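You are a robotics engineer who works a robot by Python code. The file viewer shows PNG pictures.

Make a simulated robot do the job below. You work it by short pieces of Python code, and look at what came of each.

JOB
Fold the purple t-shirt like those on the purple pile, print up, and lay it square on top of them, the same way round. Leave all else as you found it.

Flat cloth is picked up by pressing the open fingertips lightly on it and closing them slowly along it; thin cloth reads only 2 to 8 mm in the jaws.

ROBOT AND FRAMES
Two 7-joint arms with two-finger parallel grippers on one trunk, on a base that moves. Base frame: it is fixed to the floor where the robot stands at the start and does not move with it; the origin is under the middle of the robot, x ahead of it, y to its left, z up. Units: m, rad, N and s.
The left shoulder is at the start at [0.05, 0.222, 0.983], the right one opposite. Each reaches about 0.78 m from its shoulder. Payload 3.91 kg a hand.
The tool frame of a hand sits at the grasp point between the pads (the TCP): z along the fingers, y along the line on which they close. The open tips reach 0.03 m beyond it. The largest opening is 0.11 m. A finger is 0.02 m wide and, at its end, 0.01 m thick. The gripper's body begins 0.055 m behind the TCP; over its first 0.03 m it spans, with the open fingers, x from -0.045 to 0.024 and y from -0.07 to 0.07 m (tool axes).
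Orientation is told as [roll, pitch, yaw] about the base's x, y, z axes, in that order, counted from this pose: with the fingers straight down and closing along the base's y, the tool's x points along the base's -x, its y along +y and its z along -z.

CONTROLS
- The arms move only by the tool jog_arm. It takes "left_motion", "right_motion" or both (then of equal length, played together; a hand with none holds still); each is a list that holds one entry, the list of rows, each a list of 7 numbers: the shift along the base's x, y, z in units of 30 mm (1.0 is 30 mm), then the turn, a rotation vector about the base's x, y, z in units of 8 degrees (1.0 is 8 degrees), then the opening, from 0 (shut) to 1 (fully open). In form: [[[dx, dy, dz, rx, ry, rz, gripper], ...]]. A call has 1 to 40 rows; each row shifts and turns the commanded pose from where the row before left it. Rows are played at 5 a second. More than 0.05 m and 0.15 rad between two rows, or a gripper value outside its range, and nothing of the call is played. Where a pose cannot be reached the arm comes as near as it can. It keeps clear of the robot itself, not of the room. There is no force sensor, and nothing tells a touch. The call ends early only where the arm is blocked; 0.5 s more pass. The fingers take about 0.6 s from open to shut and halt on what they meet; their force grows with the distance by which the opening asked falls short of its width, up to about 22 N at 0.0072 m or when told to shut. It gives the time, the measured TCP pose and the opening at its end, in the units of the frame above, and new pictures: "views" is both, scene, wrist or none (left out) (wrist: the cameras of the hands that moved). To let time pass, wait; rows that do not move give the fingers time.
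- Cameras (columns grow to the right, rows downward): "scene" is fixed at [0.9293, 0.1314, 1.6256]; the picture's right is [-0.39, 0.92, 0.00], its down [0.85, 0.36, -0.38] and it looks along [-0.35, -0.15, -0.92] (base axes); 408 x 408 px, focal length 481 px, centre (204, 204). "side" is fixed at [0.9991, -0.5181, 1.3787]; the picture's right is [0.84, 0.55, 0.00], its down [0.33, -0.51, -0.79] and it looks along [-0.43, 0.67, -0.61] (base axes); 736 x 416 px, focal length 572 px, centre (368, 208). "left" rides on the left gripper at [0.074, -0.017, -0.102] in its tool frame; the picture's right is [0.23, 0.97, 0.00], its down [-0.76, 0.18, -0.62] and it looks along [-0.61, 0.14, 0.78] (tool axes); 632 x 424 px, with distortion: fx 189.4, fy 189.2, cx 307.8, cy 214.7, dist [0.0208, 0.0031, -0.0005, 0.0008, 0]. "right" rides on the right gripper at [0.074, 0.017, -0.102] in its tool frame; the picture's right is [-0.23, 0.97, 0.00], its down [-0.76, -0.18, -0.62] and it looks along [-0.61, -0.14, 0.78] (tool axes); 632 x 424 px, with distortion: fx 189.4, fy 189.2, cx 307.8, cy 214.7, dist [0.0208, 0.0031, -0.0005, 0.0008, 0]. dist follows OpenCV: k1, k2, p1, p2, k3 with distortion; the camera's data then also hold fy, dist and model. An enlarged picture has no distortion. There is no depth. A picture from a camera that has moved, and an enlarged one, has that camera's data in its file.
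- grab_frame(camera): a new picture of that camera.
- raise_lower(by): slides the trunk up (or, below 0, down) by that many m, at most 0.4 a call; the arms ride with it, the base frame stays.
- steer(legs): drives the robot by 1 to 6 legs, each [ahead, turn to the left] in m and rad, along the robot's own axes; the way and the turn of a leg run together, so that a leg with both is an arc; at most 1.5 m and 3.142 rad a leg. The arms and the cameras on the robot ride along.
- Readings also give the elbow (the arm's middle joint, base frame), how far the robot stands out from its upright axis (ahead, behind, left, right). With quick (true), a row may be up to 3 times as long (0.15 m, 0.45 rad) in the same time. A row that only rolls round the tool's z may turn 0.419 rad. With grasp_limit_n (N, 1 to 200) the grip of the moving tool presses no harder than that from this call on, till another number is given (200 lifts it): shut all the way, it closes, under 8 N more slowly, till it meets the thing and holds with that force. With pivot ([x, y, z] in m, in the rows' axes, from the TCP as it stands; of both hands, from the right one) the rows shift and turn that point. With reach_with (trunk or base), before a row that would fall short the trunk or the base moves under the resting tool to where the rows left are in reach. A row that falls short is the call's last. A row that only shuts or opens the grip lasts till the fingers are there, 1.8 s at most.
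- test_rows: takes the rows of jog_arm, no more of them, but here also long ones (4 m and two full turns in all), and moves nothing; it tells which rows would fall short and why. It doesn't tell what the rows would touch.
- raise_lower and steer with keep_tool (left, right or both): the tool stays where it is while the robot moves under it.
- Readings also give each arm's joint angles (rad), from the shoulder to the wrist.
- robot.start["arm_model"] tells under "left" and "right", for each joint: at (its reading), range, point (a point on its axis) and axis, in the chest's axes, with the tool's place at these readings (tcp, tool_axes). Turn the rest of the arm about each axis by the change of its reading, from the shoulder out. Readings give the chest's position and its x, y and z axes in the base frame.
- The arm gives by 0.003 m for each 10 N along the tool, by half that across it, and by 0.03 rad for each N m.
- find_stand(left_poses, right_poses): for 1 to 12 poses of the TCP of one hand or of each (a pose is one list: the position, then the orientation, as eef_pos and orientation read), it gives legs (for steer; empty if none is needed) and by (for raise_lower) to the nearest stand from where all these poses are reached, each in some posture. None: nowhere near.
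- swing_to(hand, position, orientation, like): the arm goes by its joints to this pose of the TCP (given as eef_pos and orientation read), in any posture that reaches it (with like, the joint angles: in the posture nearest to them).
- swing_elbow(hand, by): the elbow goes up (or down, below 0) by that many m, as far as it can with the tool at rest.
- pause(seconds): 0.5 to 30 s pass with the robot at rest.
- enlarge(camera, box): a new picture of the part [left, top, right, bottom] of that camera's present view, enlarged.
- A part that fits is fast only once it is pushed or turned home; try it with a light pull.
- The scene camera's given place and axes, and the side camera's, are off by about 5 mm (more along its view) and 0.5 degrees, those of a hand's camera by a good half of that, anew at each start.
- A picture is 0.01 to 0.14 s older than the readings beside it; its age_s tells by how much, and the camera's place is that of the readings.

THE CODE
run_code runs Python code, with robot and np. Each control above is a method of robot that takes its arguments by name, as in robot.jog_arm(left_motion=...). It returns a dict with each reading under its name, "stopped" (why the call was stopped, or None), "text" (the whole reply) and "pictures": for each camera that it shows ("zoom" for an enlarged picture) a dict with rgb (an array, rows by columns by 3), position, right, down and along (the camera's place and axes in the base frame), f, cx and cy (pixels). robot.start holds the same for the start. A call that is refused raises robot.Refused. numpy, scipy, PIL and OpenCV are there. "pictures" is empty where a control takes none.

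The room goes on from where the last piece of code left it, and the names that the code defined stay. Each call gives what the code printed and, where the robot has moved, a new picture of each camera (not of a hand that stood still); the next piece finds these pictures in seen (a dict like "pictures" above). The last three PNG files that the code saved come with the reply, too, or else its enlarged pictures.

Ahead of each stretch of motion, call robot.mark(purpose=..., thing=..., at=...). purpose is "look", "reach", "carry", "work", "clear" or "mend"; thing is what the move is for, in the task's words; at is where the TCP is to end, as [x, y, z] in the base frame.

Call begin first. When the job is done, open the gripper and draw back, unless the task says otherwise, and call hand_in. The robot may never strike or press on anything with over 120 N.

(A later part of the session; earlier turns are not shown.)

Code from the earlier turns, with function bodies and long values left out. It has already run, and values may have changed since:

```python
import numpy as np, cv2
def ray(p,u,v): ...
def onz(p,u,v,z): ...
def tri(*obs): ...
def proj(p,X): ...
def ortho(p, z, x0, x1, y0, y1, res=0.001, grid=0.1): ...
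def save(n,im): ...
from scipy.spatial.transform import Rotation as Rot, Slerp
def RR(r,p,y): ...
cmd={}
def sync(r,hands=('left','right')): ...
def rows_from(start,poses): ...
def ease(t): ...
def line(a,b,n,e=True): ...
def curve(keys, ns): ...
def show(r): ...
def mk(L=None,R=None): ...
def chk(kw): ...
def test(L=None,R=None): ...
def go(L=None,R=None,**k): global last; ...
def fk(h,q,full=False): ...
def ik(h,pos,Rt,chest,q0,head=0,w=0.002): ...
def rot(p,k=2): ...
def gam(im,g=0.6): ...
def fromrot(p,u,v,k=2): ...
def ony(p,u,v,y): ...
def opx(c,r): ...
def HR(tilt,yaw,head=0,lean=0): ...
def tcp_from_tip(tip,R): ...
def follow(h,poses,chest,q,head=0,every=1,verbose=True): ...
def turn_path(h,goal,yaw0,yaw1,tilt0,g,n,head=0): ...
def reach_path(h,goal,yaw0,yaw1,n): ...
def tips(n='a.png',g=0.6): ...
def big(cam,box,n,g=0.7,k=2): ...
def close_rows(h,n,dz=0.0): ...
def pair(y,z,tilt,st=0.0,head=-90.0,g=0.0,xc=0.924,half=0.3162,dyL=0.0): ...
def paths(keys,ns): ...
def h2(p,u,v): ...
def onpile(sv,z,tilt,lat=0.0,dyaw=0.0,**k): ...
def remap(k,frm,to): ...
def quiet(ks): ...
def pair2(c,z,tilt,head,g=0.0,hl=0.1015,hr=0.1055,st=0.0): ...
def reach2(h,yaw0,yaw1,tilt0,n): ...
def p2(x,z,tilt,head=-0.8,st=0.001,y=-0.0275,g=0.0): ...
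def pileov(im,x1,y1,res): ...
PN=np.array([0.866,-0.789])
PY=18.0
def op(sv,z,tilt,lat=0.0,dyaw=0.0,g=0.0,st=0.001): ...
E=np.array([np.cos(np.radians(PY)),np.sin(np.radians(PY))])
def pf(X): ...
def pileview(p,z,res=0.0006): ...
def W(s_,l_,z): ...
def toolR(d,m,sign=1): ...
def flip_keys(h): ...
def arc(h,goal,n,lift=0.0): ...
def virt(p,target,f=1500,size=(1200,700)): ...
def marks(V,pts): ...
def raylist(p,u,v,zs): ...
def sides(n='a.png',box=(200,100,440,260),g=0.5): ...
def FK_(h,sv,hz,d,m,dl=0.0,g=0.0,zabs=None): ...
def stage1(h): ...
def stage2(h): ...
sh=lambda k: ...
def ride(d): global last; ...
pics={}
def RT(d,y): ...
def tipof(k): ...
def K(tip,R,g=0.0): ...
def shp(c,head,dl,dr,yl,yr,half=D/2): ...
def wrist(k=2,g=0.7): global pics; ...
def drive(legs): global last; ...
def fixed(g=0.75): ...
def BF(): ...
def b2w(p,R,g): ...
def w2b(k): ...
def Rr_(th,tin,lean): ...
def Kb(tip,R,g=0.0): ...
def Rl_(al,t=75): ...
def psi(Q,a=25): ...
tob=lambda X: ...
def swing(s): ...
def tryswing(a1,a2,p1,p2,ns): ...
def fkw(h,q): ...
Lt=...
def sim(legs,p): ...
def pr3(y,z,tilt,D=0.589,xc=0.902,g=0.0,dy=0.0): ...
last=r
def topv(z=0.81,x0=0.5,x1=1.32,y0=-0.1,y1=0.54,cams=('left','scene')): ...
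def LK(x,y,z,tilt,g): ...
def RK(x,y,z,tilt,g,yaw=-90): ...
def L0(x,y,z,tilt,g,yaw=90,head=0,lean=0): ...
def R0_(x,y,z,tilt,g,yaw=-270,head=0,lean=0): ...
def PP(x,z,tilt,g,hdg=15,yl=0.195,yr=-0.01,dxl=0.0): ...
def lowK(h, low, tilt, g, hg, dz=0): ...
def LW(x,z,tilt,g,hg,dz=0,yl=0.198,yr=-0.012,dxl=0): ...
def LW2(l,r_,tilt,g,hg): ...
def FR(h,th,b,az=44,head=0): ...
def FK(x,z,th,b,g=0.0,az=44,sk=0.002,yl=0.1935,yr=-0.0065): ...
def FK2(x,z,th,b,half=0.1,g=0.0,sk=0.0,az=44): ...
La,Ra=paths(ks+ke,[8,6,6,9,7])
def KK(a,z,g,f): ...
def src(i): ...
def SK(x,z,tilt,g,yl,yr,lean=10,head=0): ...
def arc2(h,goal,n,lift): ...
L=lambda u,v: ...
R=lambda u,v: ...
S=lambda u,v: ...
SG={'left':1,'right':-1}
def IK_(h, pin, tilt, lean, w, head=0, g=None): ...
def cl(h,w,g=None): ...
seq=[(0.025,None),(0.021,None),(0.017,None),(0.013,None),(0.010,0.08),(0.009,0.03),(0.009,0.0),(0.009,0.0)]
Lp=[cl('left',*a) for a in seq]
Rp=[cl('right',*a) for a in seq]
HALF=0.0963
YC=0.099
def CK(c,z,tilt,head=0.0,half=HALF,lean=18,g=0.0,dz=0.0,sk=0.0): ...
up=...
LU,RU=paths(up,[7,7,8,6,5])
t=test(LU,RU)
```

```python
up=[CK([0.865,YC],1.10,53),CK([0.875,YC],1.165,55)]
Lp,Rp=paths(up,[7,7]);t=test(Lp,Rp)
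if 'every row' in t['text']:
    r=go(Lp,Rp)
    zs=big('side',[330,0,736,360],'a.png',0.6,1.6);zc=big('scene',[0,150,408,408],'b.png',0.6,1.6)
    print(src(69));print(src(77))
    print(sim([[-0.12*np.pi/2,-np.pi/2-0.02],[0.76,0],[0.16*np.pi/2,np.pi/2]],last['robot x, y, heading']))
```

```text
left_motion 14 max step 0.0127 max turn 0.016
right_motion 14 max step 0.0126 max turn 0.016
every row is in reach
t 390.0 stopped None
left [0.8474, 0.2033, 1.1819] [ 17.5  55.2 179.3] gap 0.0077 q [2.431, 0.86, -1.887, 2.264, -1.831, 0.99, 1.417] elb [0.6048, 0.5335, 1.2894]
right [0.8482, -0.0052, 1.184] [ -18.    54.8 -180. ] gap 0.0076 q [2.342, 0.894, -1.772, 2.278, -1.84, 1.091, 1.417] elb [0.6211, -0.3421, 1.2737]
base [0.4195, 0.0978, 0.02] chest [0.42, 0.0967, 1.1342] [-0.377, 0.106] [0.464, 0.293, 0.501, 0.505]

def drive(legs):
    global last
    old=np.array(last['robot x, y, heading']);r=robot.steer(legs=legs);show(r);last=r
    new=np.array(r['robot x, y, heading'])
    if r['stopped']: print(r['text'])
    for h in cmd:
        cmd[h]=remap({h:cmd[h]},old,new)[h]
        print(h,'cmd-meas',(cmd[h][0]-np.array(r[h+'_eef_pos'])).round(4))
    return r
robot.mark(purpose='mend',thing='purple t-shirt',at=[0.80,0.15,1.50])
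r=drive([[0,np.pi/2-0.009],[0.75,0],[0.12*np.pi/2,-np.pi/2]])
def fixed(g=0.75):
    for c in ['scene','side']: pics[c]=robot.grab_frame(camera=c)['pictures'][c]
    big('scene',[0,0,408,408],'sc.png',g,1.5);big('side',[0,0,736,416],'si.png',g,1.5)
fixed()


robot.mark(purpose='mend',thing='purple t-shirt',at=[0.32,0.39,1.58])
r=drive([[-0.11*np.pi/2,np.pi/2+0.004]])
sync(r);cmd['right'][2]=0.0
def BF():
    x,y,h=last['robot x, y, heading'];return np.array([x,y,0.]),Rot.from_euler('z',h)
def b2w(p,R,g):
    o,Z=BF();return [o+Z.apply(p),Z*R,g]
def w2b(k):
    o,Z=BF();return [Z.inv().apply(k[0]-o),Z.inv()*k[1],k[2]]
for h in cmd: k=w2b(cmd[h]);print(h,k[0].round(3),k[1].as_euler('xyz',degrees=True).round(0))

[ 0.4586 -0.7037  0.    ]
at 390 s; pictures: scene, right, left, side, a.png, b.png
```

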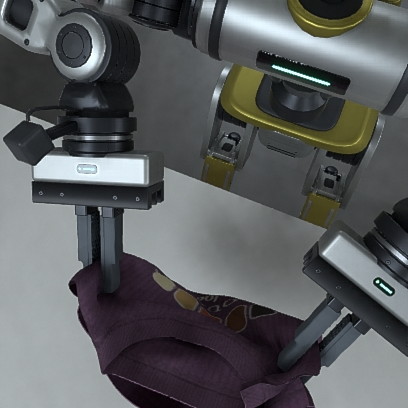

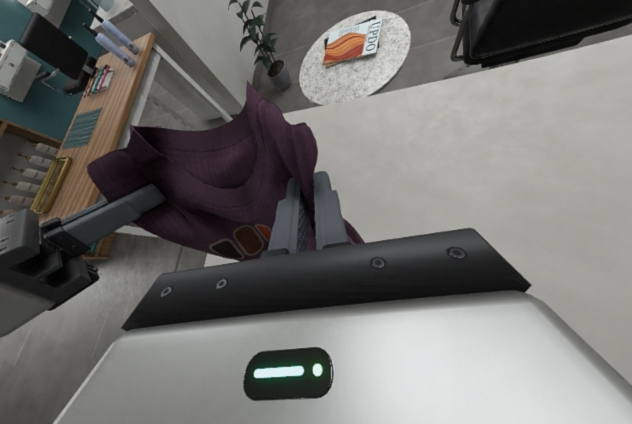

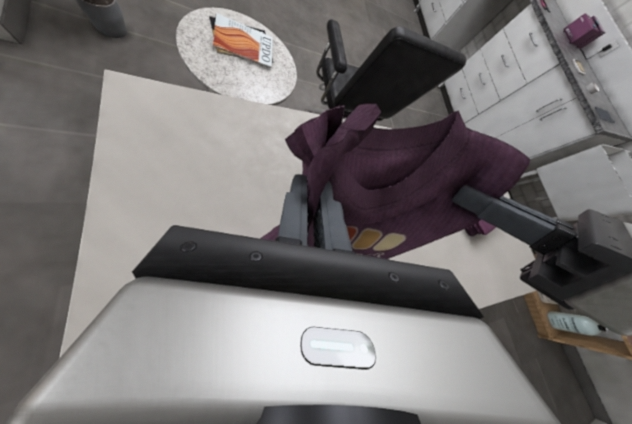

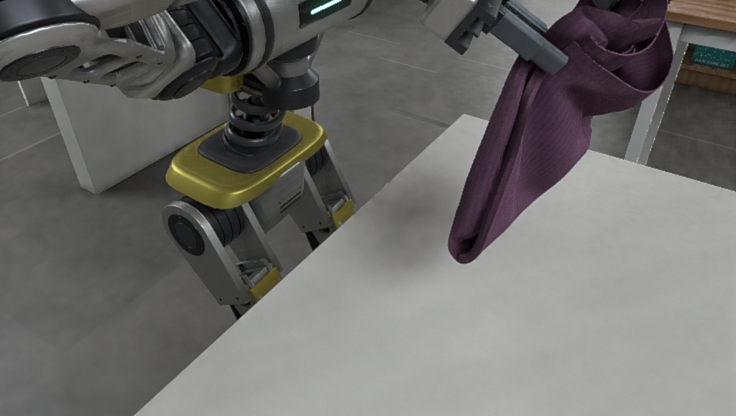

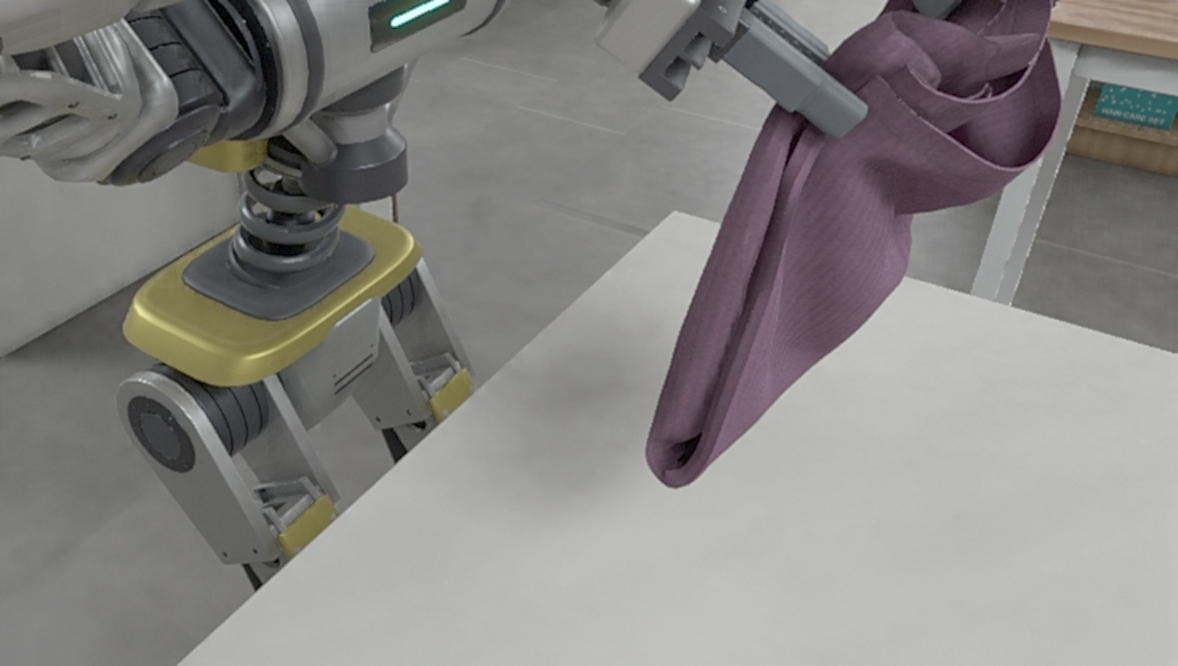

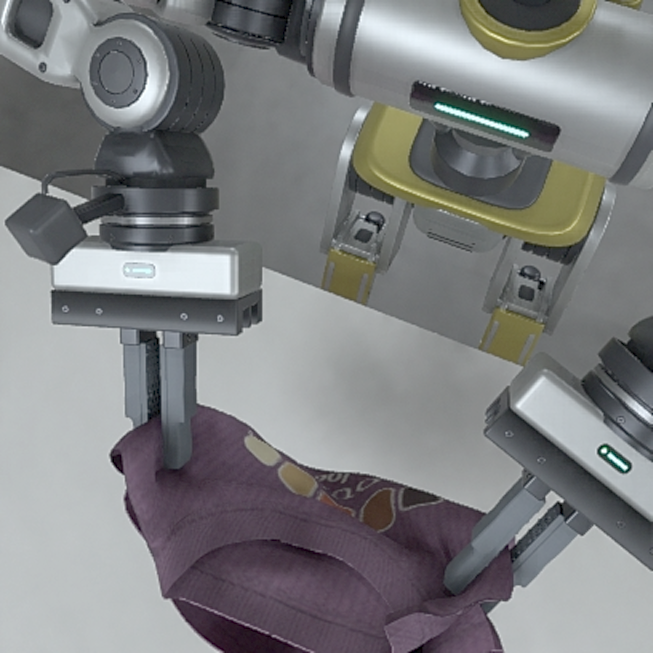

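```python
for y in (-0.02,-0.03): print('fold R',ony(zs,675/1.6,486/1.6,y).round(3))
print(tipof(cmd['left']),tipof(cmd['right']))
def PK(s_,h_,tilt,lat=0.004,**k): return CK(W(s_,lat,0)[:2],0.852+h_,tilt,PY,**k)
def asif(k,stand):
    return remap(k,np.array(stand),np.array(last['robot x, y, heading']))
for yb in (-0.64,-0.68,-0.72):
  for tl_ in (25,30,35,40):
    st=[0.452,yb,0]
    ks=[PK(0.03,0.31,55),PK(0.135,0.19,48),PK(0.245,0.07,tl_+3),PK(0.274,0.02,tl_),PK(0.274,0.02,tl_,half=0.16,lean=5)]
    print(yb,tl_,quiet([asif(k,st) for k in ks])[:230])
```

```text
fold R [ 0.815 -0.02   0.899]
fold R [ 0.819 -0.03   0.908]
[0.875  0.1953 1.165 ] [0.875  0.0027 1.165 ]
Traceback (most recent call last):
  File "code143", line 9, in <module>
    ks=[PK(0.03,0.31,55),PK(0.135,0.19,48),PK(0.245,0.07,tl_+3),PK(0.274,0.02,tl_),PK(0.274,0.02,tl_,half=0.16,lean=5)]
        ~~^^^^^^^^^^^^^^
  File "code143", line 3, in PK
    def PK(s_,h_,tilt,lat=0.004,**k): return CK(W(s_,lat,0)[:2],0.852+h_,tilt,PY,**k)
                                                ~^^^^^^^^^^
  File "code54", line 3, in W
    def W(s_,l_,z): return np.r_[PN+s_*E+l_*Lt,z]
                                 ~~~~~~~^~~~~~
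ValueError: operands could not be broadcast together with shapes (2,) (3,)
at 390 s; pictures: none, as the robot has not moved
```

```python
print(PN,PY,E,Lt)
E=np.array([np.cos(np.radians(PY)),np.sin(np.radians(PY))]);Lt=np.array([-E[1],E[0]])
for yb in (-0.64,-0.68,-0.72):
  for tl_ in (25,30,35,40):
    st=[0.452,yb,0]
    ks=[PK(0.03,0.31,55),PK(0.135,0.19,48),PK(0.245,0.07,tl_+3),PK(0.274,0.02,tl_),PK(0.274,0.02,tl_,half=0.16,lean=5)]
    print(yb,tl_,quiet([asif(k,st) for k in ks])[:230])
```

```text
[ 0.866 -0.789] 18.0 [0.9511 0.309 ] [0.46 0.29 1.37]
-0.64 25 right hand would fall short: row 4, 5 (row 4: the arm is stretched; short by 0.009 m and 0.0 rad; no clear posture reaches the last pose from here; it does with the base 0.1 m ahead and 0.0 to the left; it does with the tool turne
-0.64 30 every row is in reach
-0.64 35 every row is in reach
-0.64 40 every row is in reach
-0.68 25 right hand would fall short: row 4, 5 (row 4: the arm is stretched; short by 0.008 m and 0.0 rad; no clear posture reaches the last pose from here; it does with the base 0.1 m ahead and 0.0 to the left; it does with the tool turne
-0.68 30 every row is in reach
-0.68 35 every row is in reach
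-0.68 40 every row is in reach
-0.72 25 right hand would fall short: row 4, 5 (row 4: the arm is stretched; short by 0.012 m and 0.017 rad; no clear posture reaches the last pose from here; it does with the base 0.1 m ahead and 0.0 to the left; it does with the tool tur
-0.72 30 every row is in reach
-0.72 35 every row is in reach
-0.72 40 every row is in reach
at 390 s; pictures: scene, side
```

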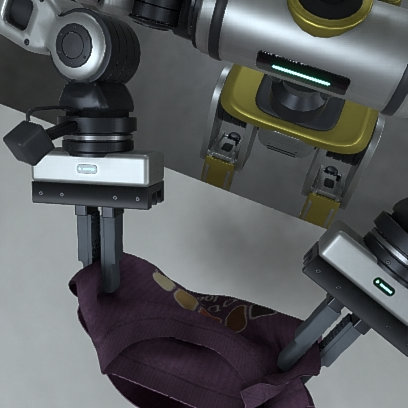

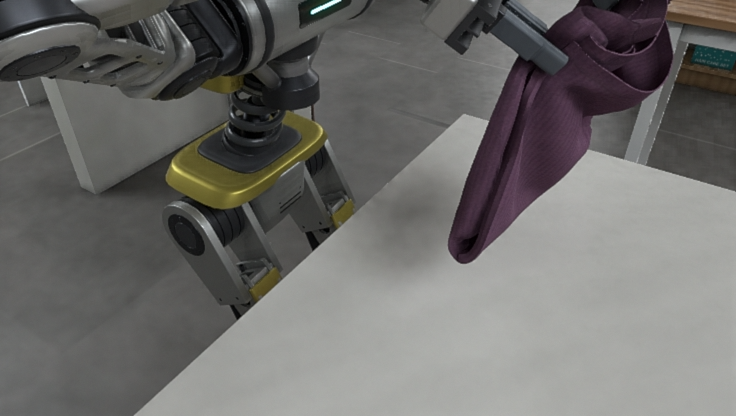

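```python
legs=[[-0.12*np.pi/2,-np.pi/2-0.02],[0.745,0],[0.151*np.pi/2,np.pi/2]]
print(sim(legs,last['robot x, y, heading']))
robot.mark(purpose='carry',thing='folded purple t-shirt, onto the purple pile',at=[1.08,-0.60,0.90])
r=drive(legs)
ch=last['chest position'];hd=last['robot x, y, heading'][2]
wrist()
```

```text
[ 0.4496 -0.6797  0.    ]
t 402.4 stopped None
left [0.8877, -0.5878, 1.1825] [  18.3   55.4 -179.6] gap 0.0072 q [2.424, 0.866, -1.883, 2.267, -1.841, 0.988, 1.424] elb [0.6411, -0.2586, 1.2889]
right [0.8898, -0.7976, 1.1826] [ -18.    54.8 -179.3] gap 0.0068 q [2.339, 0.895, -1.766, 2.278, -1.841, 1.091, 1.415] elb [0.6707, -1.1381, 1.2716]
base [0.4557, -0.7045, 0.025] chest [0.4582, -0.6996, 1.1351] [-0.377, 0.106] [0.464, 0.293, 0.502, 0.506]
left cmd-meas [-0.0004 -0.0078 -0.0011]
right cmd-meas [-0.0015 -0.0091 -0.0012]
at 403 s; pictures: scene, right, left, side, l.png, r.png
```

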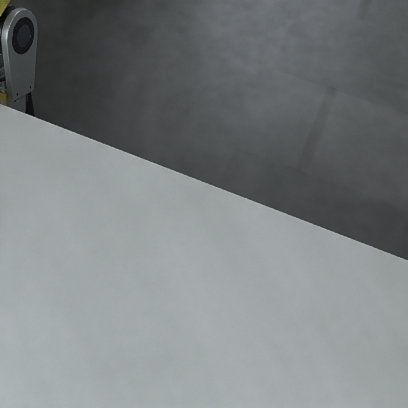

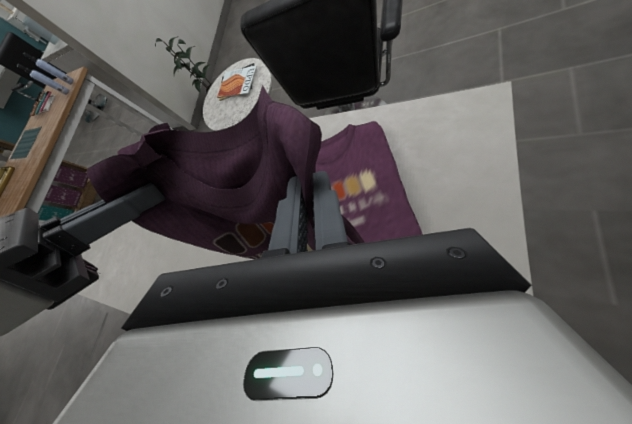

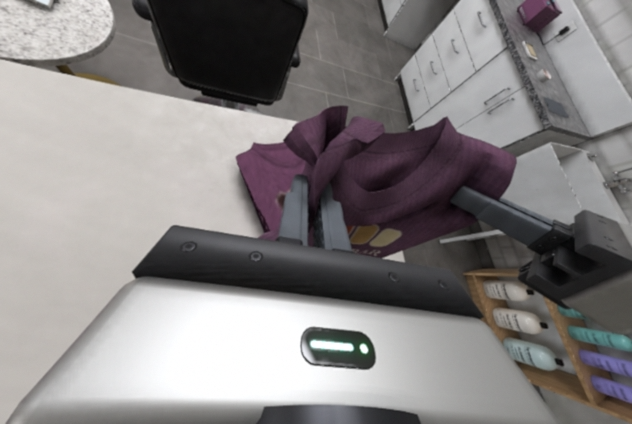

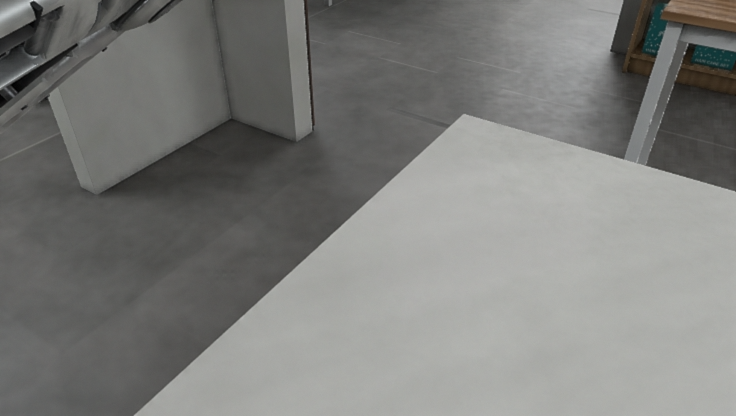

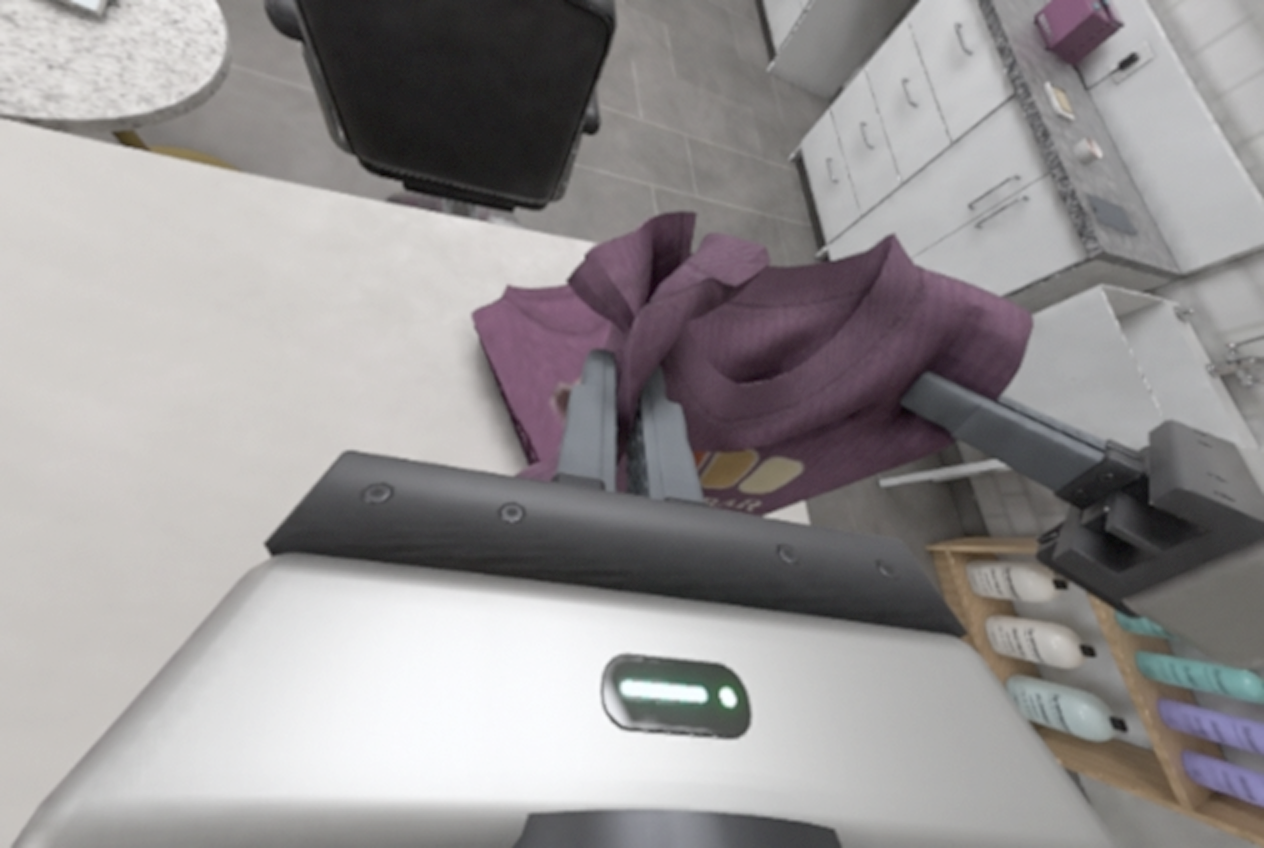

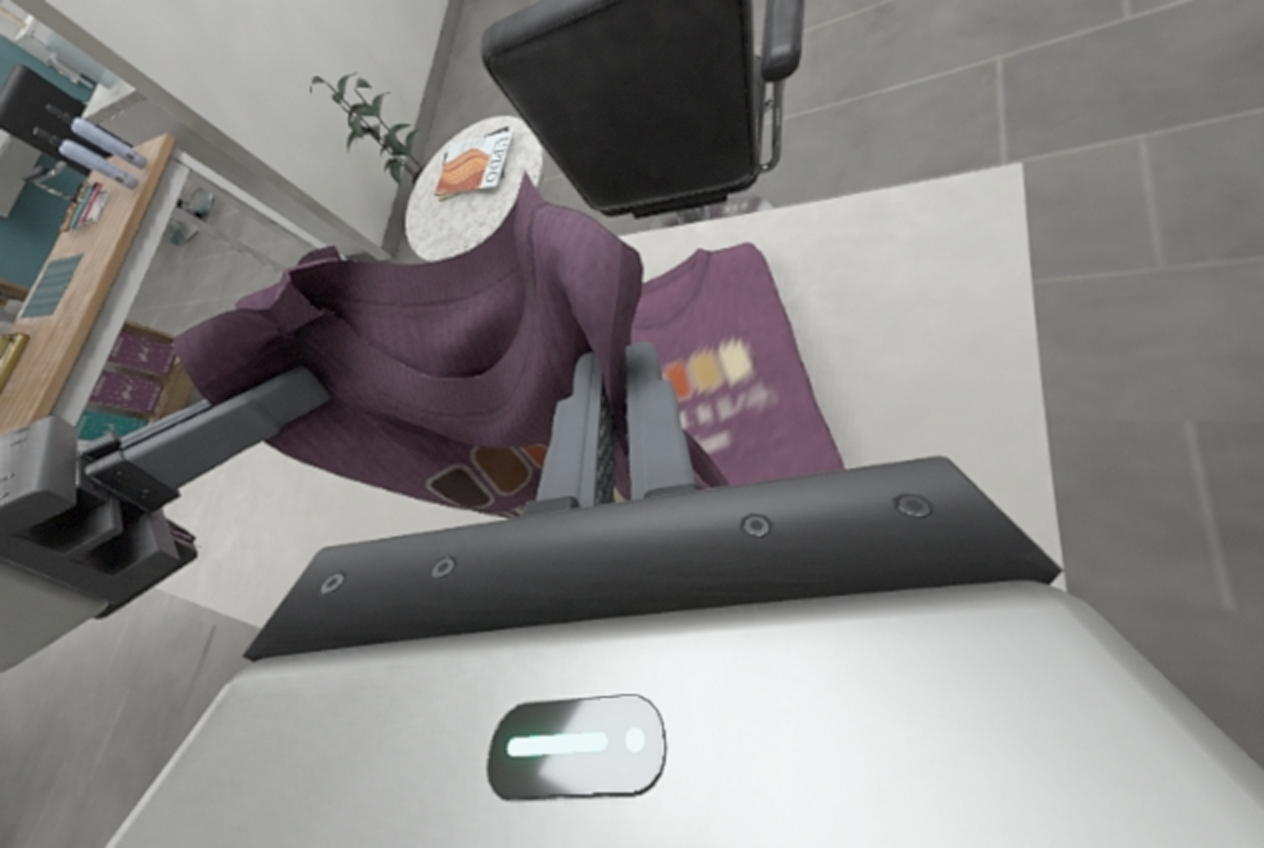

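```python
zl=robot.enlarge(camera='left',box=[180,90,380,260])['pictures']['zoom'];zr=robot.enlarge(camera='right',box=[280,90,480,260])['pictures']['zoom']
save('o.png',np.hstack([pileview(zl,0.852),pileview(zr,0.852)]))
print(last['text'][:1500])
```

```text
time_s: 402.4
left_eef_pos: [0.8877, -0.5878, 1.1825]
left_orientation: [0.319, 0.967, -3.134]
left_finger_gap: 0.0072
left_joint angles: [2.424, 0.866, -1.883, 2.267, -1.841, 0.988, 1.424]
left_elbow: [0.6411, -0.2586, 1.2889]
right_eef_pos: [0.8898, -0.7976, 1.1826]
right_orientation: [-0.315, 0.957, -3.129]
right_finger_gap: 0.0068
right_joint angles: [2.339, 0.895, -1.766, 2.278, -1.841, 1.091, 1.415]
right_elbow: [0.6707, -1.1381, 1.2716]
trunk travel left (down, up): [-0.377, 0.106]
robot x, y, heading: [0.4557, -0.7045, 0.025]
stands out: [0.464, 0.293, 0.502, 0.506]
chest position: [0.4582, -0.6996, 1.1351]
chest axes: [[0.9997, 0.0255, 0.0001], [-0.0255, 0.9997, 0.0001], [-0.0001, -0.0001, 1.0]]
cut short: leg 3
at 403 s; pictures: o.png
```

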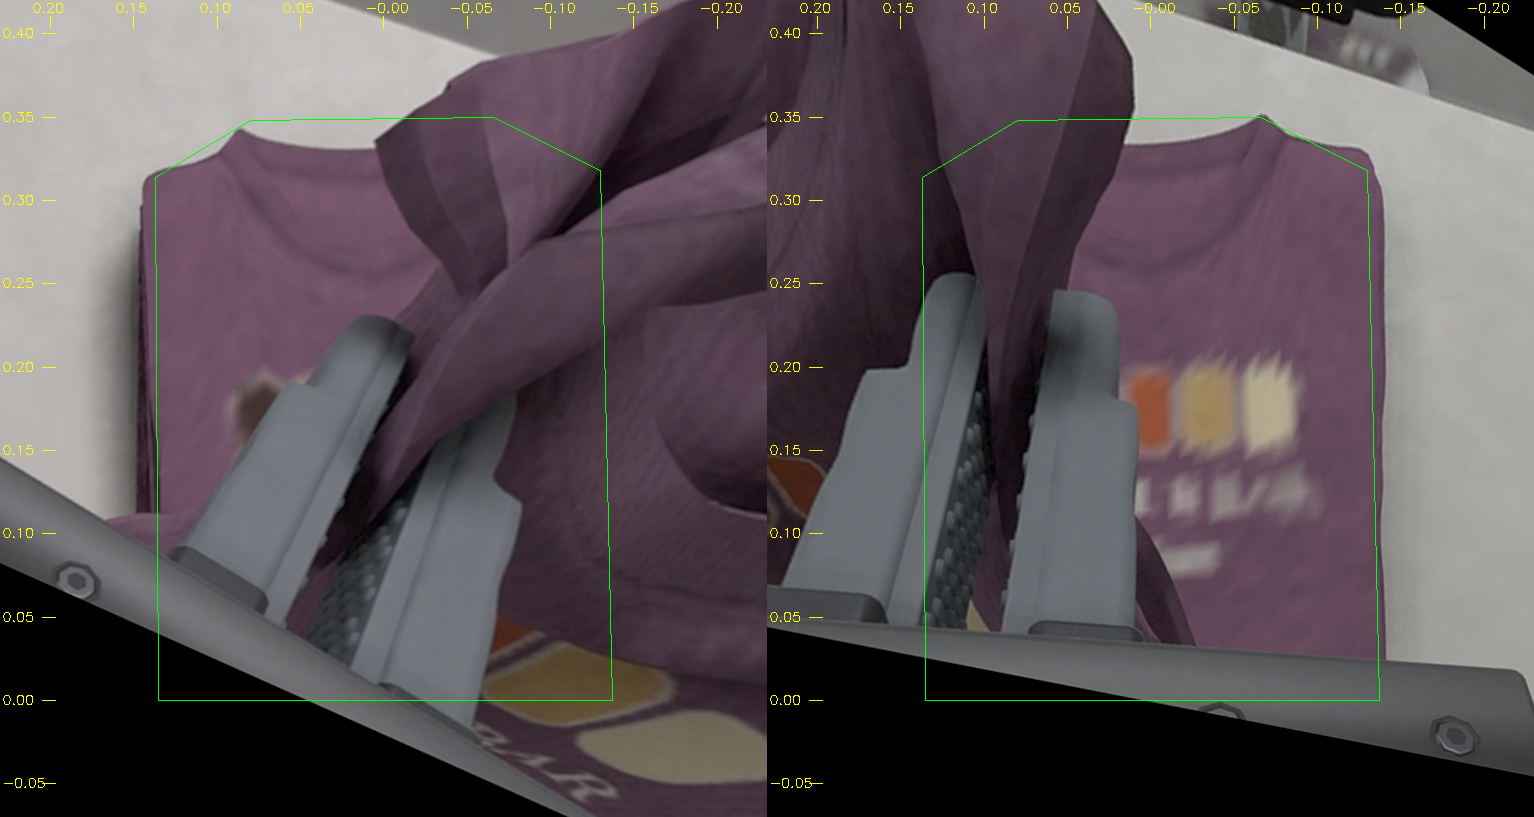

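```python
print('fold at mid-lift',ony(zs if False else pics['side'],409,292,-0.027).round(3))
for h in cmd: cmd[h][0]=cmd[h][0]+np.array([0.001,0.0085,0.001])
def PK(s_,h_,tilt,lat=0.002,**k): return CK(W(s_,lat,0)[:2],0.852+h_,tilt,PY,**k)
A=[PK(0.05,0.305,55)]
B=[PK(0.062,0.268,55),PK(0.10,0.243,53),PK(0.16,0.196,48),PK(0.215,0.137,41),PK(0.255,0.078,35),PK(0.273,0.03,32)]
La,Ra=paths(A+B,[12,4,4,6,6,5,5]);t=test(La,Ra)
if 'every row' in t['text']:
    Lp=line(cmd['left'],A[0]['left'],12);Rp=line(cmd['right'],A[0]['right'],12)
    r=go(Lp,Rp)
    for h in cmd: print(h,(cmd[h][0]-np.array(r[h+'_eef_pos'])).round(4))
    zl=robot.enlarge(camera='left',box=[160,60,560,280])['pictures']['zoom'];zr=robot.enlarge(camera='right',box=[60,60,480,280])['pictures']['zoom']
    save('o.png',np.hstack([pileview(zl,0.852),pileview(zr,0.852)]))
```

```text
fold at mid-lift [ 0.746 -0.027  0.815]
left_motion 42 max step 0.0151 max turn 0.026
right_motion 42 max step 0.0151 max turn 0.026
Traceback (most recent call last):
  File "code147", line 6, in <module>
    La,Ra=paths(A+B,[12,4,4,6,6,5,5]);t=test(La,Ra)
                                        ~~~~^^^^^^^
  File "code5", line 45, in test
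    kw=mk(L,R);chk(kw);r=robot.test_rows(**kw);print(r['text']);return r
                         ~~~~~~~~~~~~~~~^^^^^^
Refused: the rows must be a list of 1 to 40 entries
at 403 s; pictures: none, as the robot has not moved
```

```python
La,Ra=paths(A+B,[8,4,4,6,6,5,5]);t=test(La,Ra)
if 'every row' in t['text']:
    Lp=line(cmd['left'],A[0]['left'],12);Rp=line(cmd['right'],A[0]['right'],12)
    r=go(Lp,Rp)
    for h in cmd: print(h,(cmd[h][0]-np.array(r[h+'_eef_pos'])).round(4))
    zl=robot.enlarge(camera='left',box=[160,60,560,280])['pictures']['zoom'];zr=robot.enlarge(camera='right',box=[60,60,480,280])['pictures']['zoom']
    save('o.png',np.hstack([pileview(zl,0.852),pileview(zr,0.852)]))
```

```text
left_motion 38 max step 0.0204 max turn 0.039
right_motion 38 max step 0.0176 max turn 0.039
every row is in reach
t 406.0 stopped None
left [0.857, -0.68, 1.1734] [  18.6   55.5 -161.6] gap 0.0072 q [2.468, 0.333, -1.796, 2.175, -1.826, 1.342, 2.04] elb [0.6849, -0.3945, 1.3584]
right [0.9232, -0.8793, 1.1737] [ -18.    54.8 -161.7] gap 0.0068 q [2.19, 1.229, -1.747, 2.098, -1.431, 0.853, 0.506] elb [0.621, -1.1938, 1.2014]
base [0.4558, -0.7045, 0.025] chest [0.4586, -0.6996, 1.1353] [-0.377, 0.106] [0.492, 0.293, 0.363, 0.561]
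left [ 0.0011  0.0015 -0.    ]
right [ 0.0001  0.     -0.0003]
at 407 s; pictures: scene, right, left, side, o.png
```

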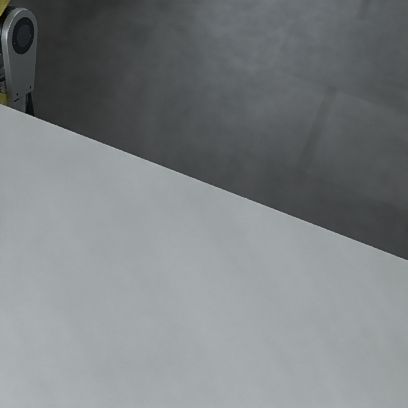

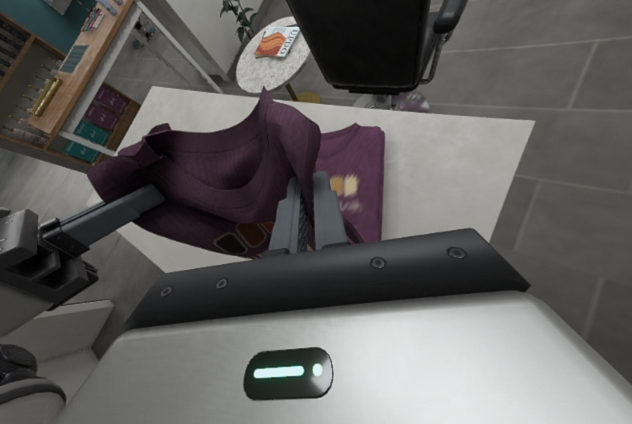

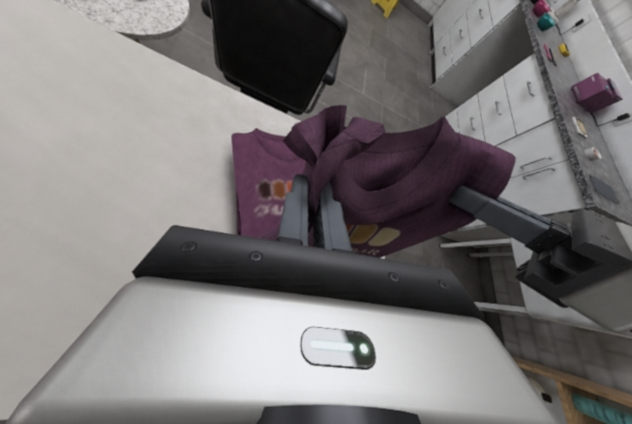

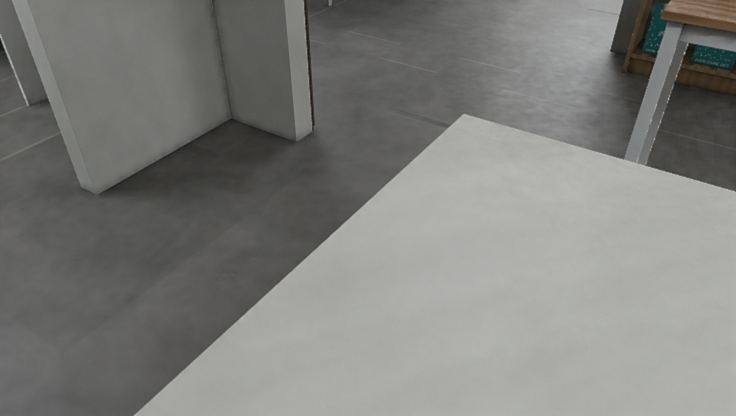

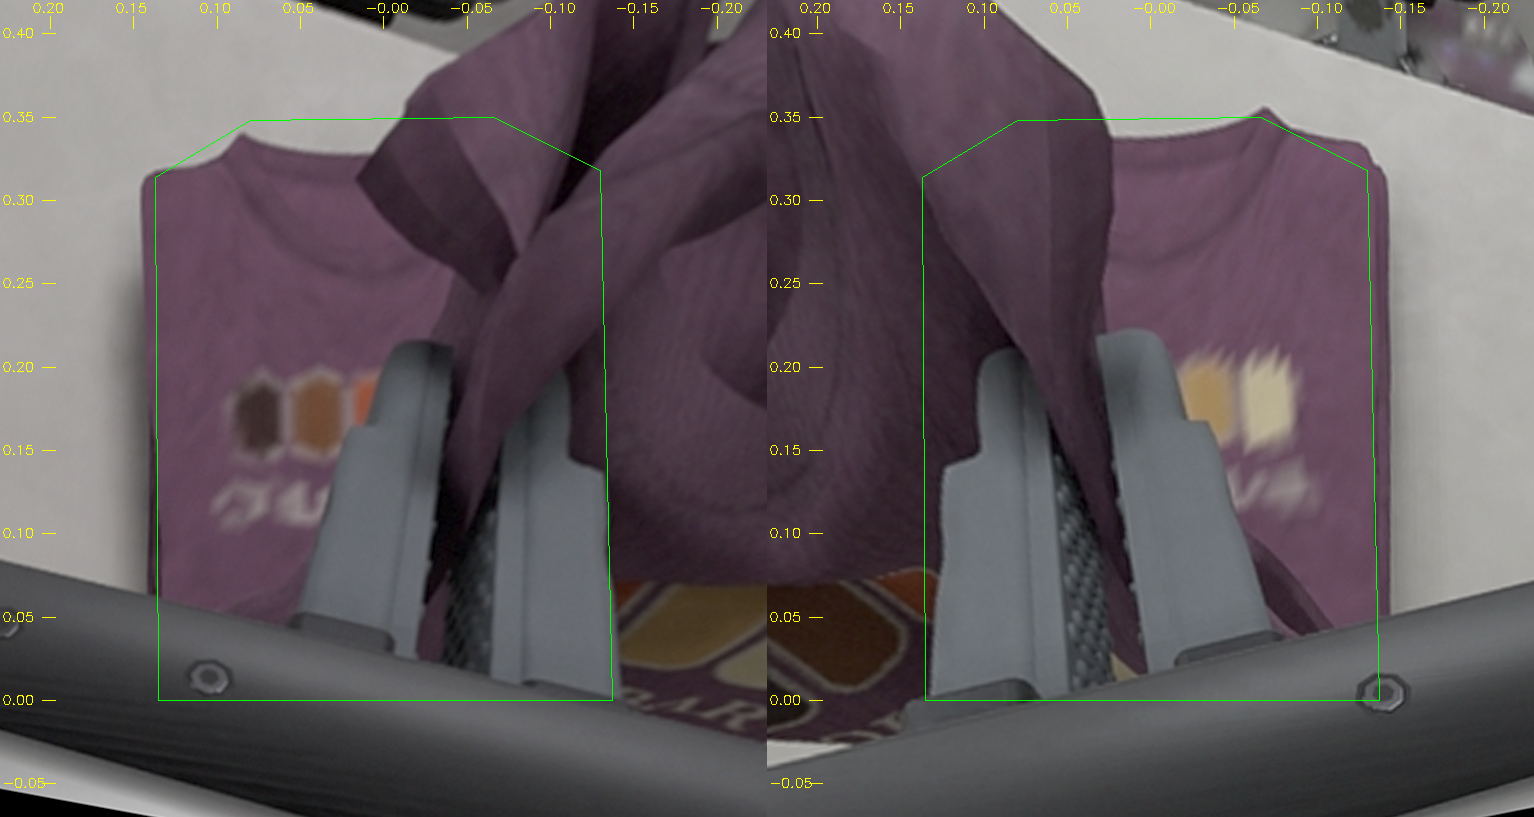

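```python
Lp,Rp=paths(B,[5,4,6,6,5,5]);t=test(Lp,Rp)
if 'every row' in t['text']:
    r=go(Lp[:25],Rp[:25]);Lr,Rr=Lp[25:],Rp[25:]
    for h in cmd: print(h,(cmd[h][0]-np.array(r[h+'_eef_pos'])).round(4),pf(tipof(cmd[h])))
    zl=big('left',[170,50,560,290],'l.png',0.6,1.6);zr=big('right',[60,50,450,290],'r.png',0.6,1.6)
```

```text
left_motion 31 max step 0.0151 max turn 0.021
right_motion 31 max step 0.0151 max turn 0.021
every row is in reach
t 415.1 stopped None
left [1.0552, -0.6171, 0.9648] [  18.5   36.6 -161.8] gap 0.0072 q [1.902, 0.368, -2.128, 1.553, -1.957, 0.777, 1.644] elb [0.7712, -0.3771, 1.2175]
right [1.12, -0.8175, 0.9649] [ -18.3   36.3 -161.8] gap 0.0068 q [1.641, 0.515, -1.799, 1.077, -1.185, 0.761, 0.03] elb [0.7859, -1.0451, 1.1468]
base [0.4558, -0.7045, 0.025] chest [0.4585, -0.6995, 1.135] [-0.377, 0.106] [0.692, 0.293, 0.385, 0.42]
left [-0.0015  0.0022 -0.0005] [0.2491 0.0983 0.9413]
right [-0.0011  0.0018 -0.0006] [ 0.2491 -0.0943  0.9413]
at 416 s; pictures: scene, right, left, side, l.png, r.png
```

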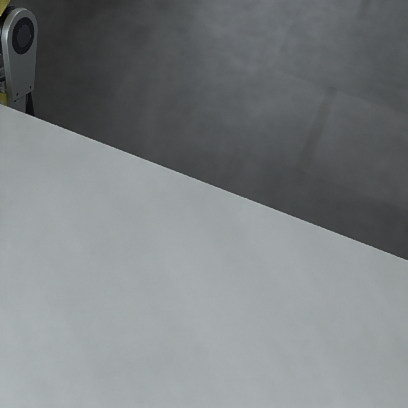

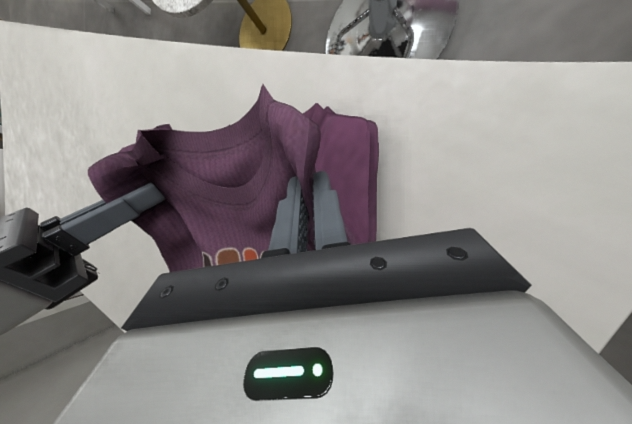

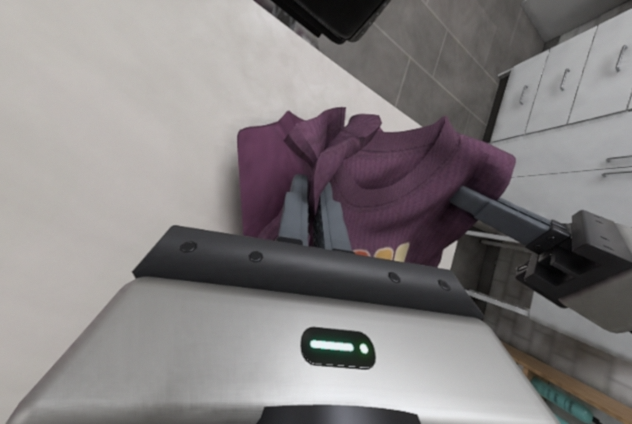

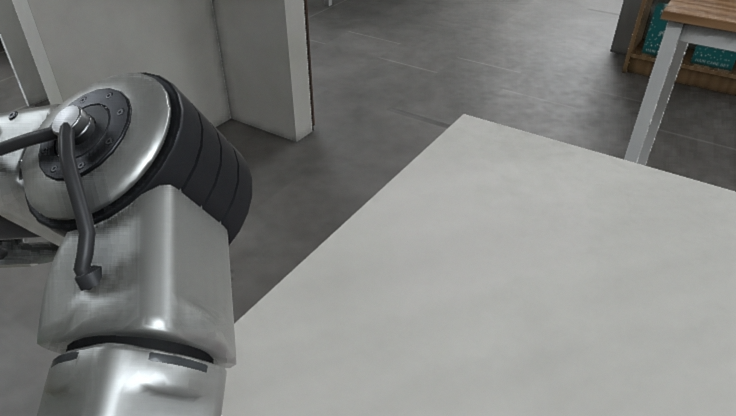

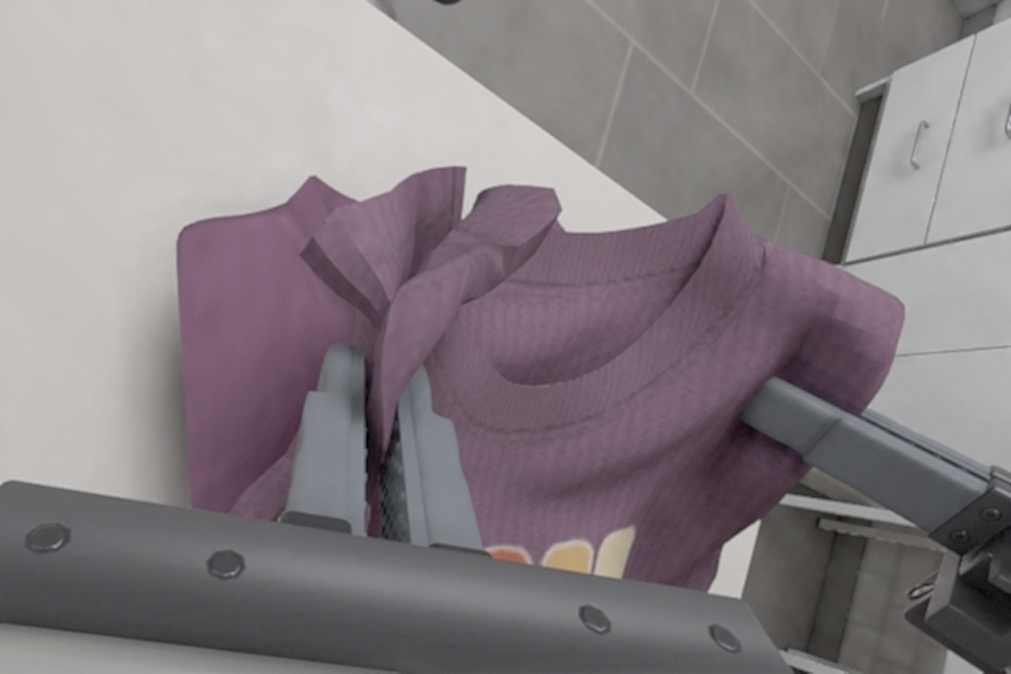

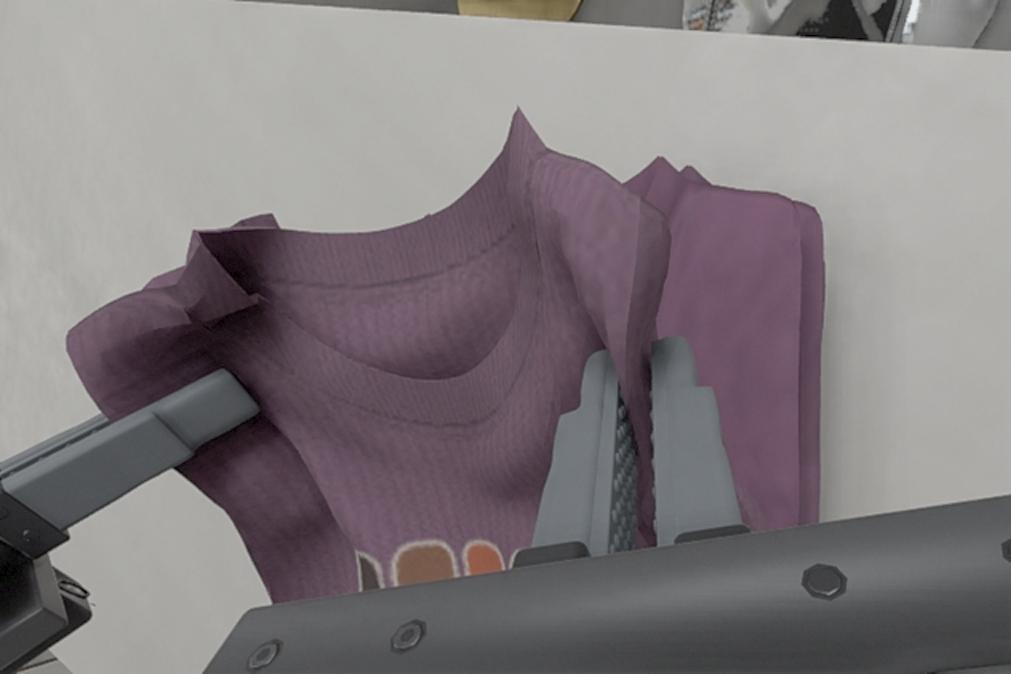

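```python
X,e=tri((zl,505/1.6,546/1.6),(zr,482/1.6,541/1.6));print('swatch top',pf(X),e)
X,e=tri((zl,724/1.6,194/1.6),(zr,518/1.6,107/1.6));print('R collar tip',pf(X),e)
B2=[PK(0.268,0.055,33),PK(0.274,0.022,30)]
Lp,Rp=paths(B2,[4,5]);t=test(Lp,Rp)
if 'every row' in t['text']:
    r=go(Lp,Rp)
    for h in cmd: print(h,(cmd[h][0]-np.array(r[h+'_eef_pos'])).round(4),pf(tipof(cmd[h])))
    zl=big('left',[170,50,560,290],'l.png',0.6,1.6);zr=big('right',[60,50,450,290],'r.png',0.6,1.6)
```

```text
swatch top [0.1767 0.0056 0.8934] [0.0004, 0.0004]
R collar tip [ 0.3267 -0.0569  0.9459] [0.0035, 0.0035]
left_motion 9 max step 0.0111 max turn 0.014
right_motion 9 max step 0.0111 max turn 0.014
every row is in reach
t 417.9 stopped None
left [1.0788, -0.6082, 0.9019] [  18.7   30.4 -161.8] gap 0.0073 q [1.744, 0.319, -2.133, 1.318, -1.789, 0.674, 1.424] elb [0.7876, -0.3916, 1.1736]
right [1.1461, -0.8093, 0.9013] [ -18.    29.8 -161.8] gap 0.0068 q [1.485, 0.272, -1.731, 0.611, -1.089, 0.904, -0.202] elb [0.8093, -0.9731, 1.1054]
base [0.4558, -0.7045, 0.025] chest [0.4582, -0.7003, 1.1333] [-0.377, 0.106] [0.732, 0.293, 0.374, 0.345]
left [ 0.001   0.0018 -0.0032] [0.274  0.0983 0.874 ]
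right [-0.0011  0.0021 -0.0026] [ 0.274  -0.0943  0.874 ]
at 418 s; pictures: scene, right, left, side, l.png, r.png
```

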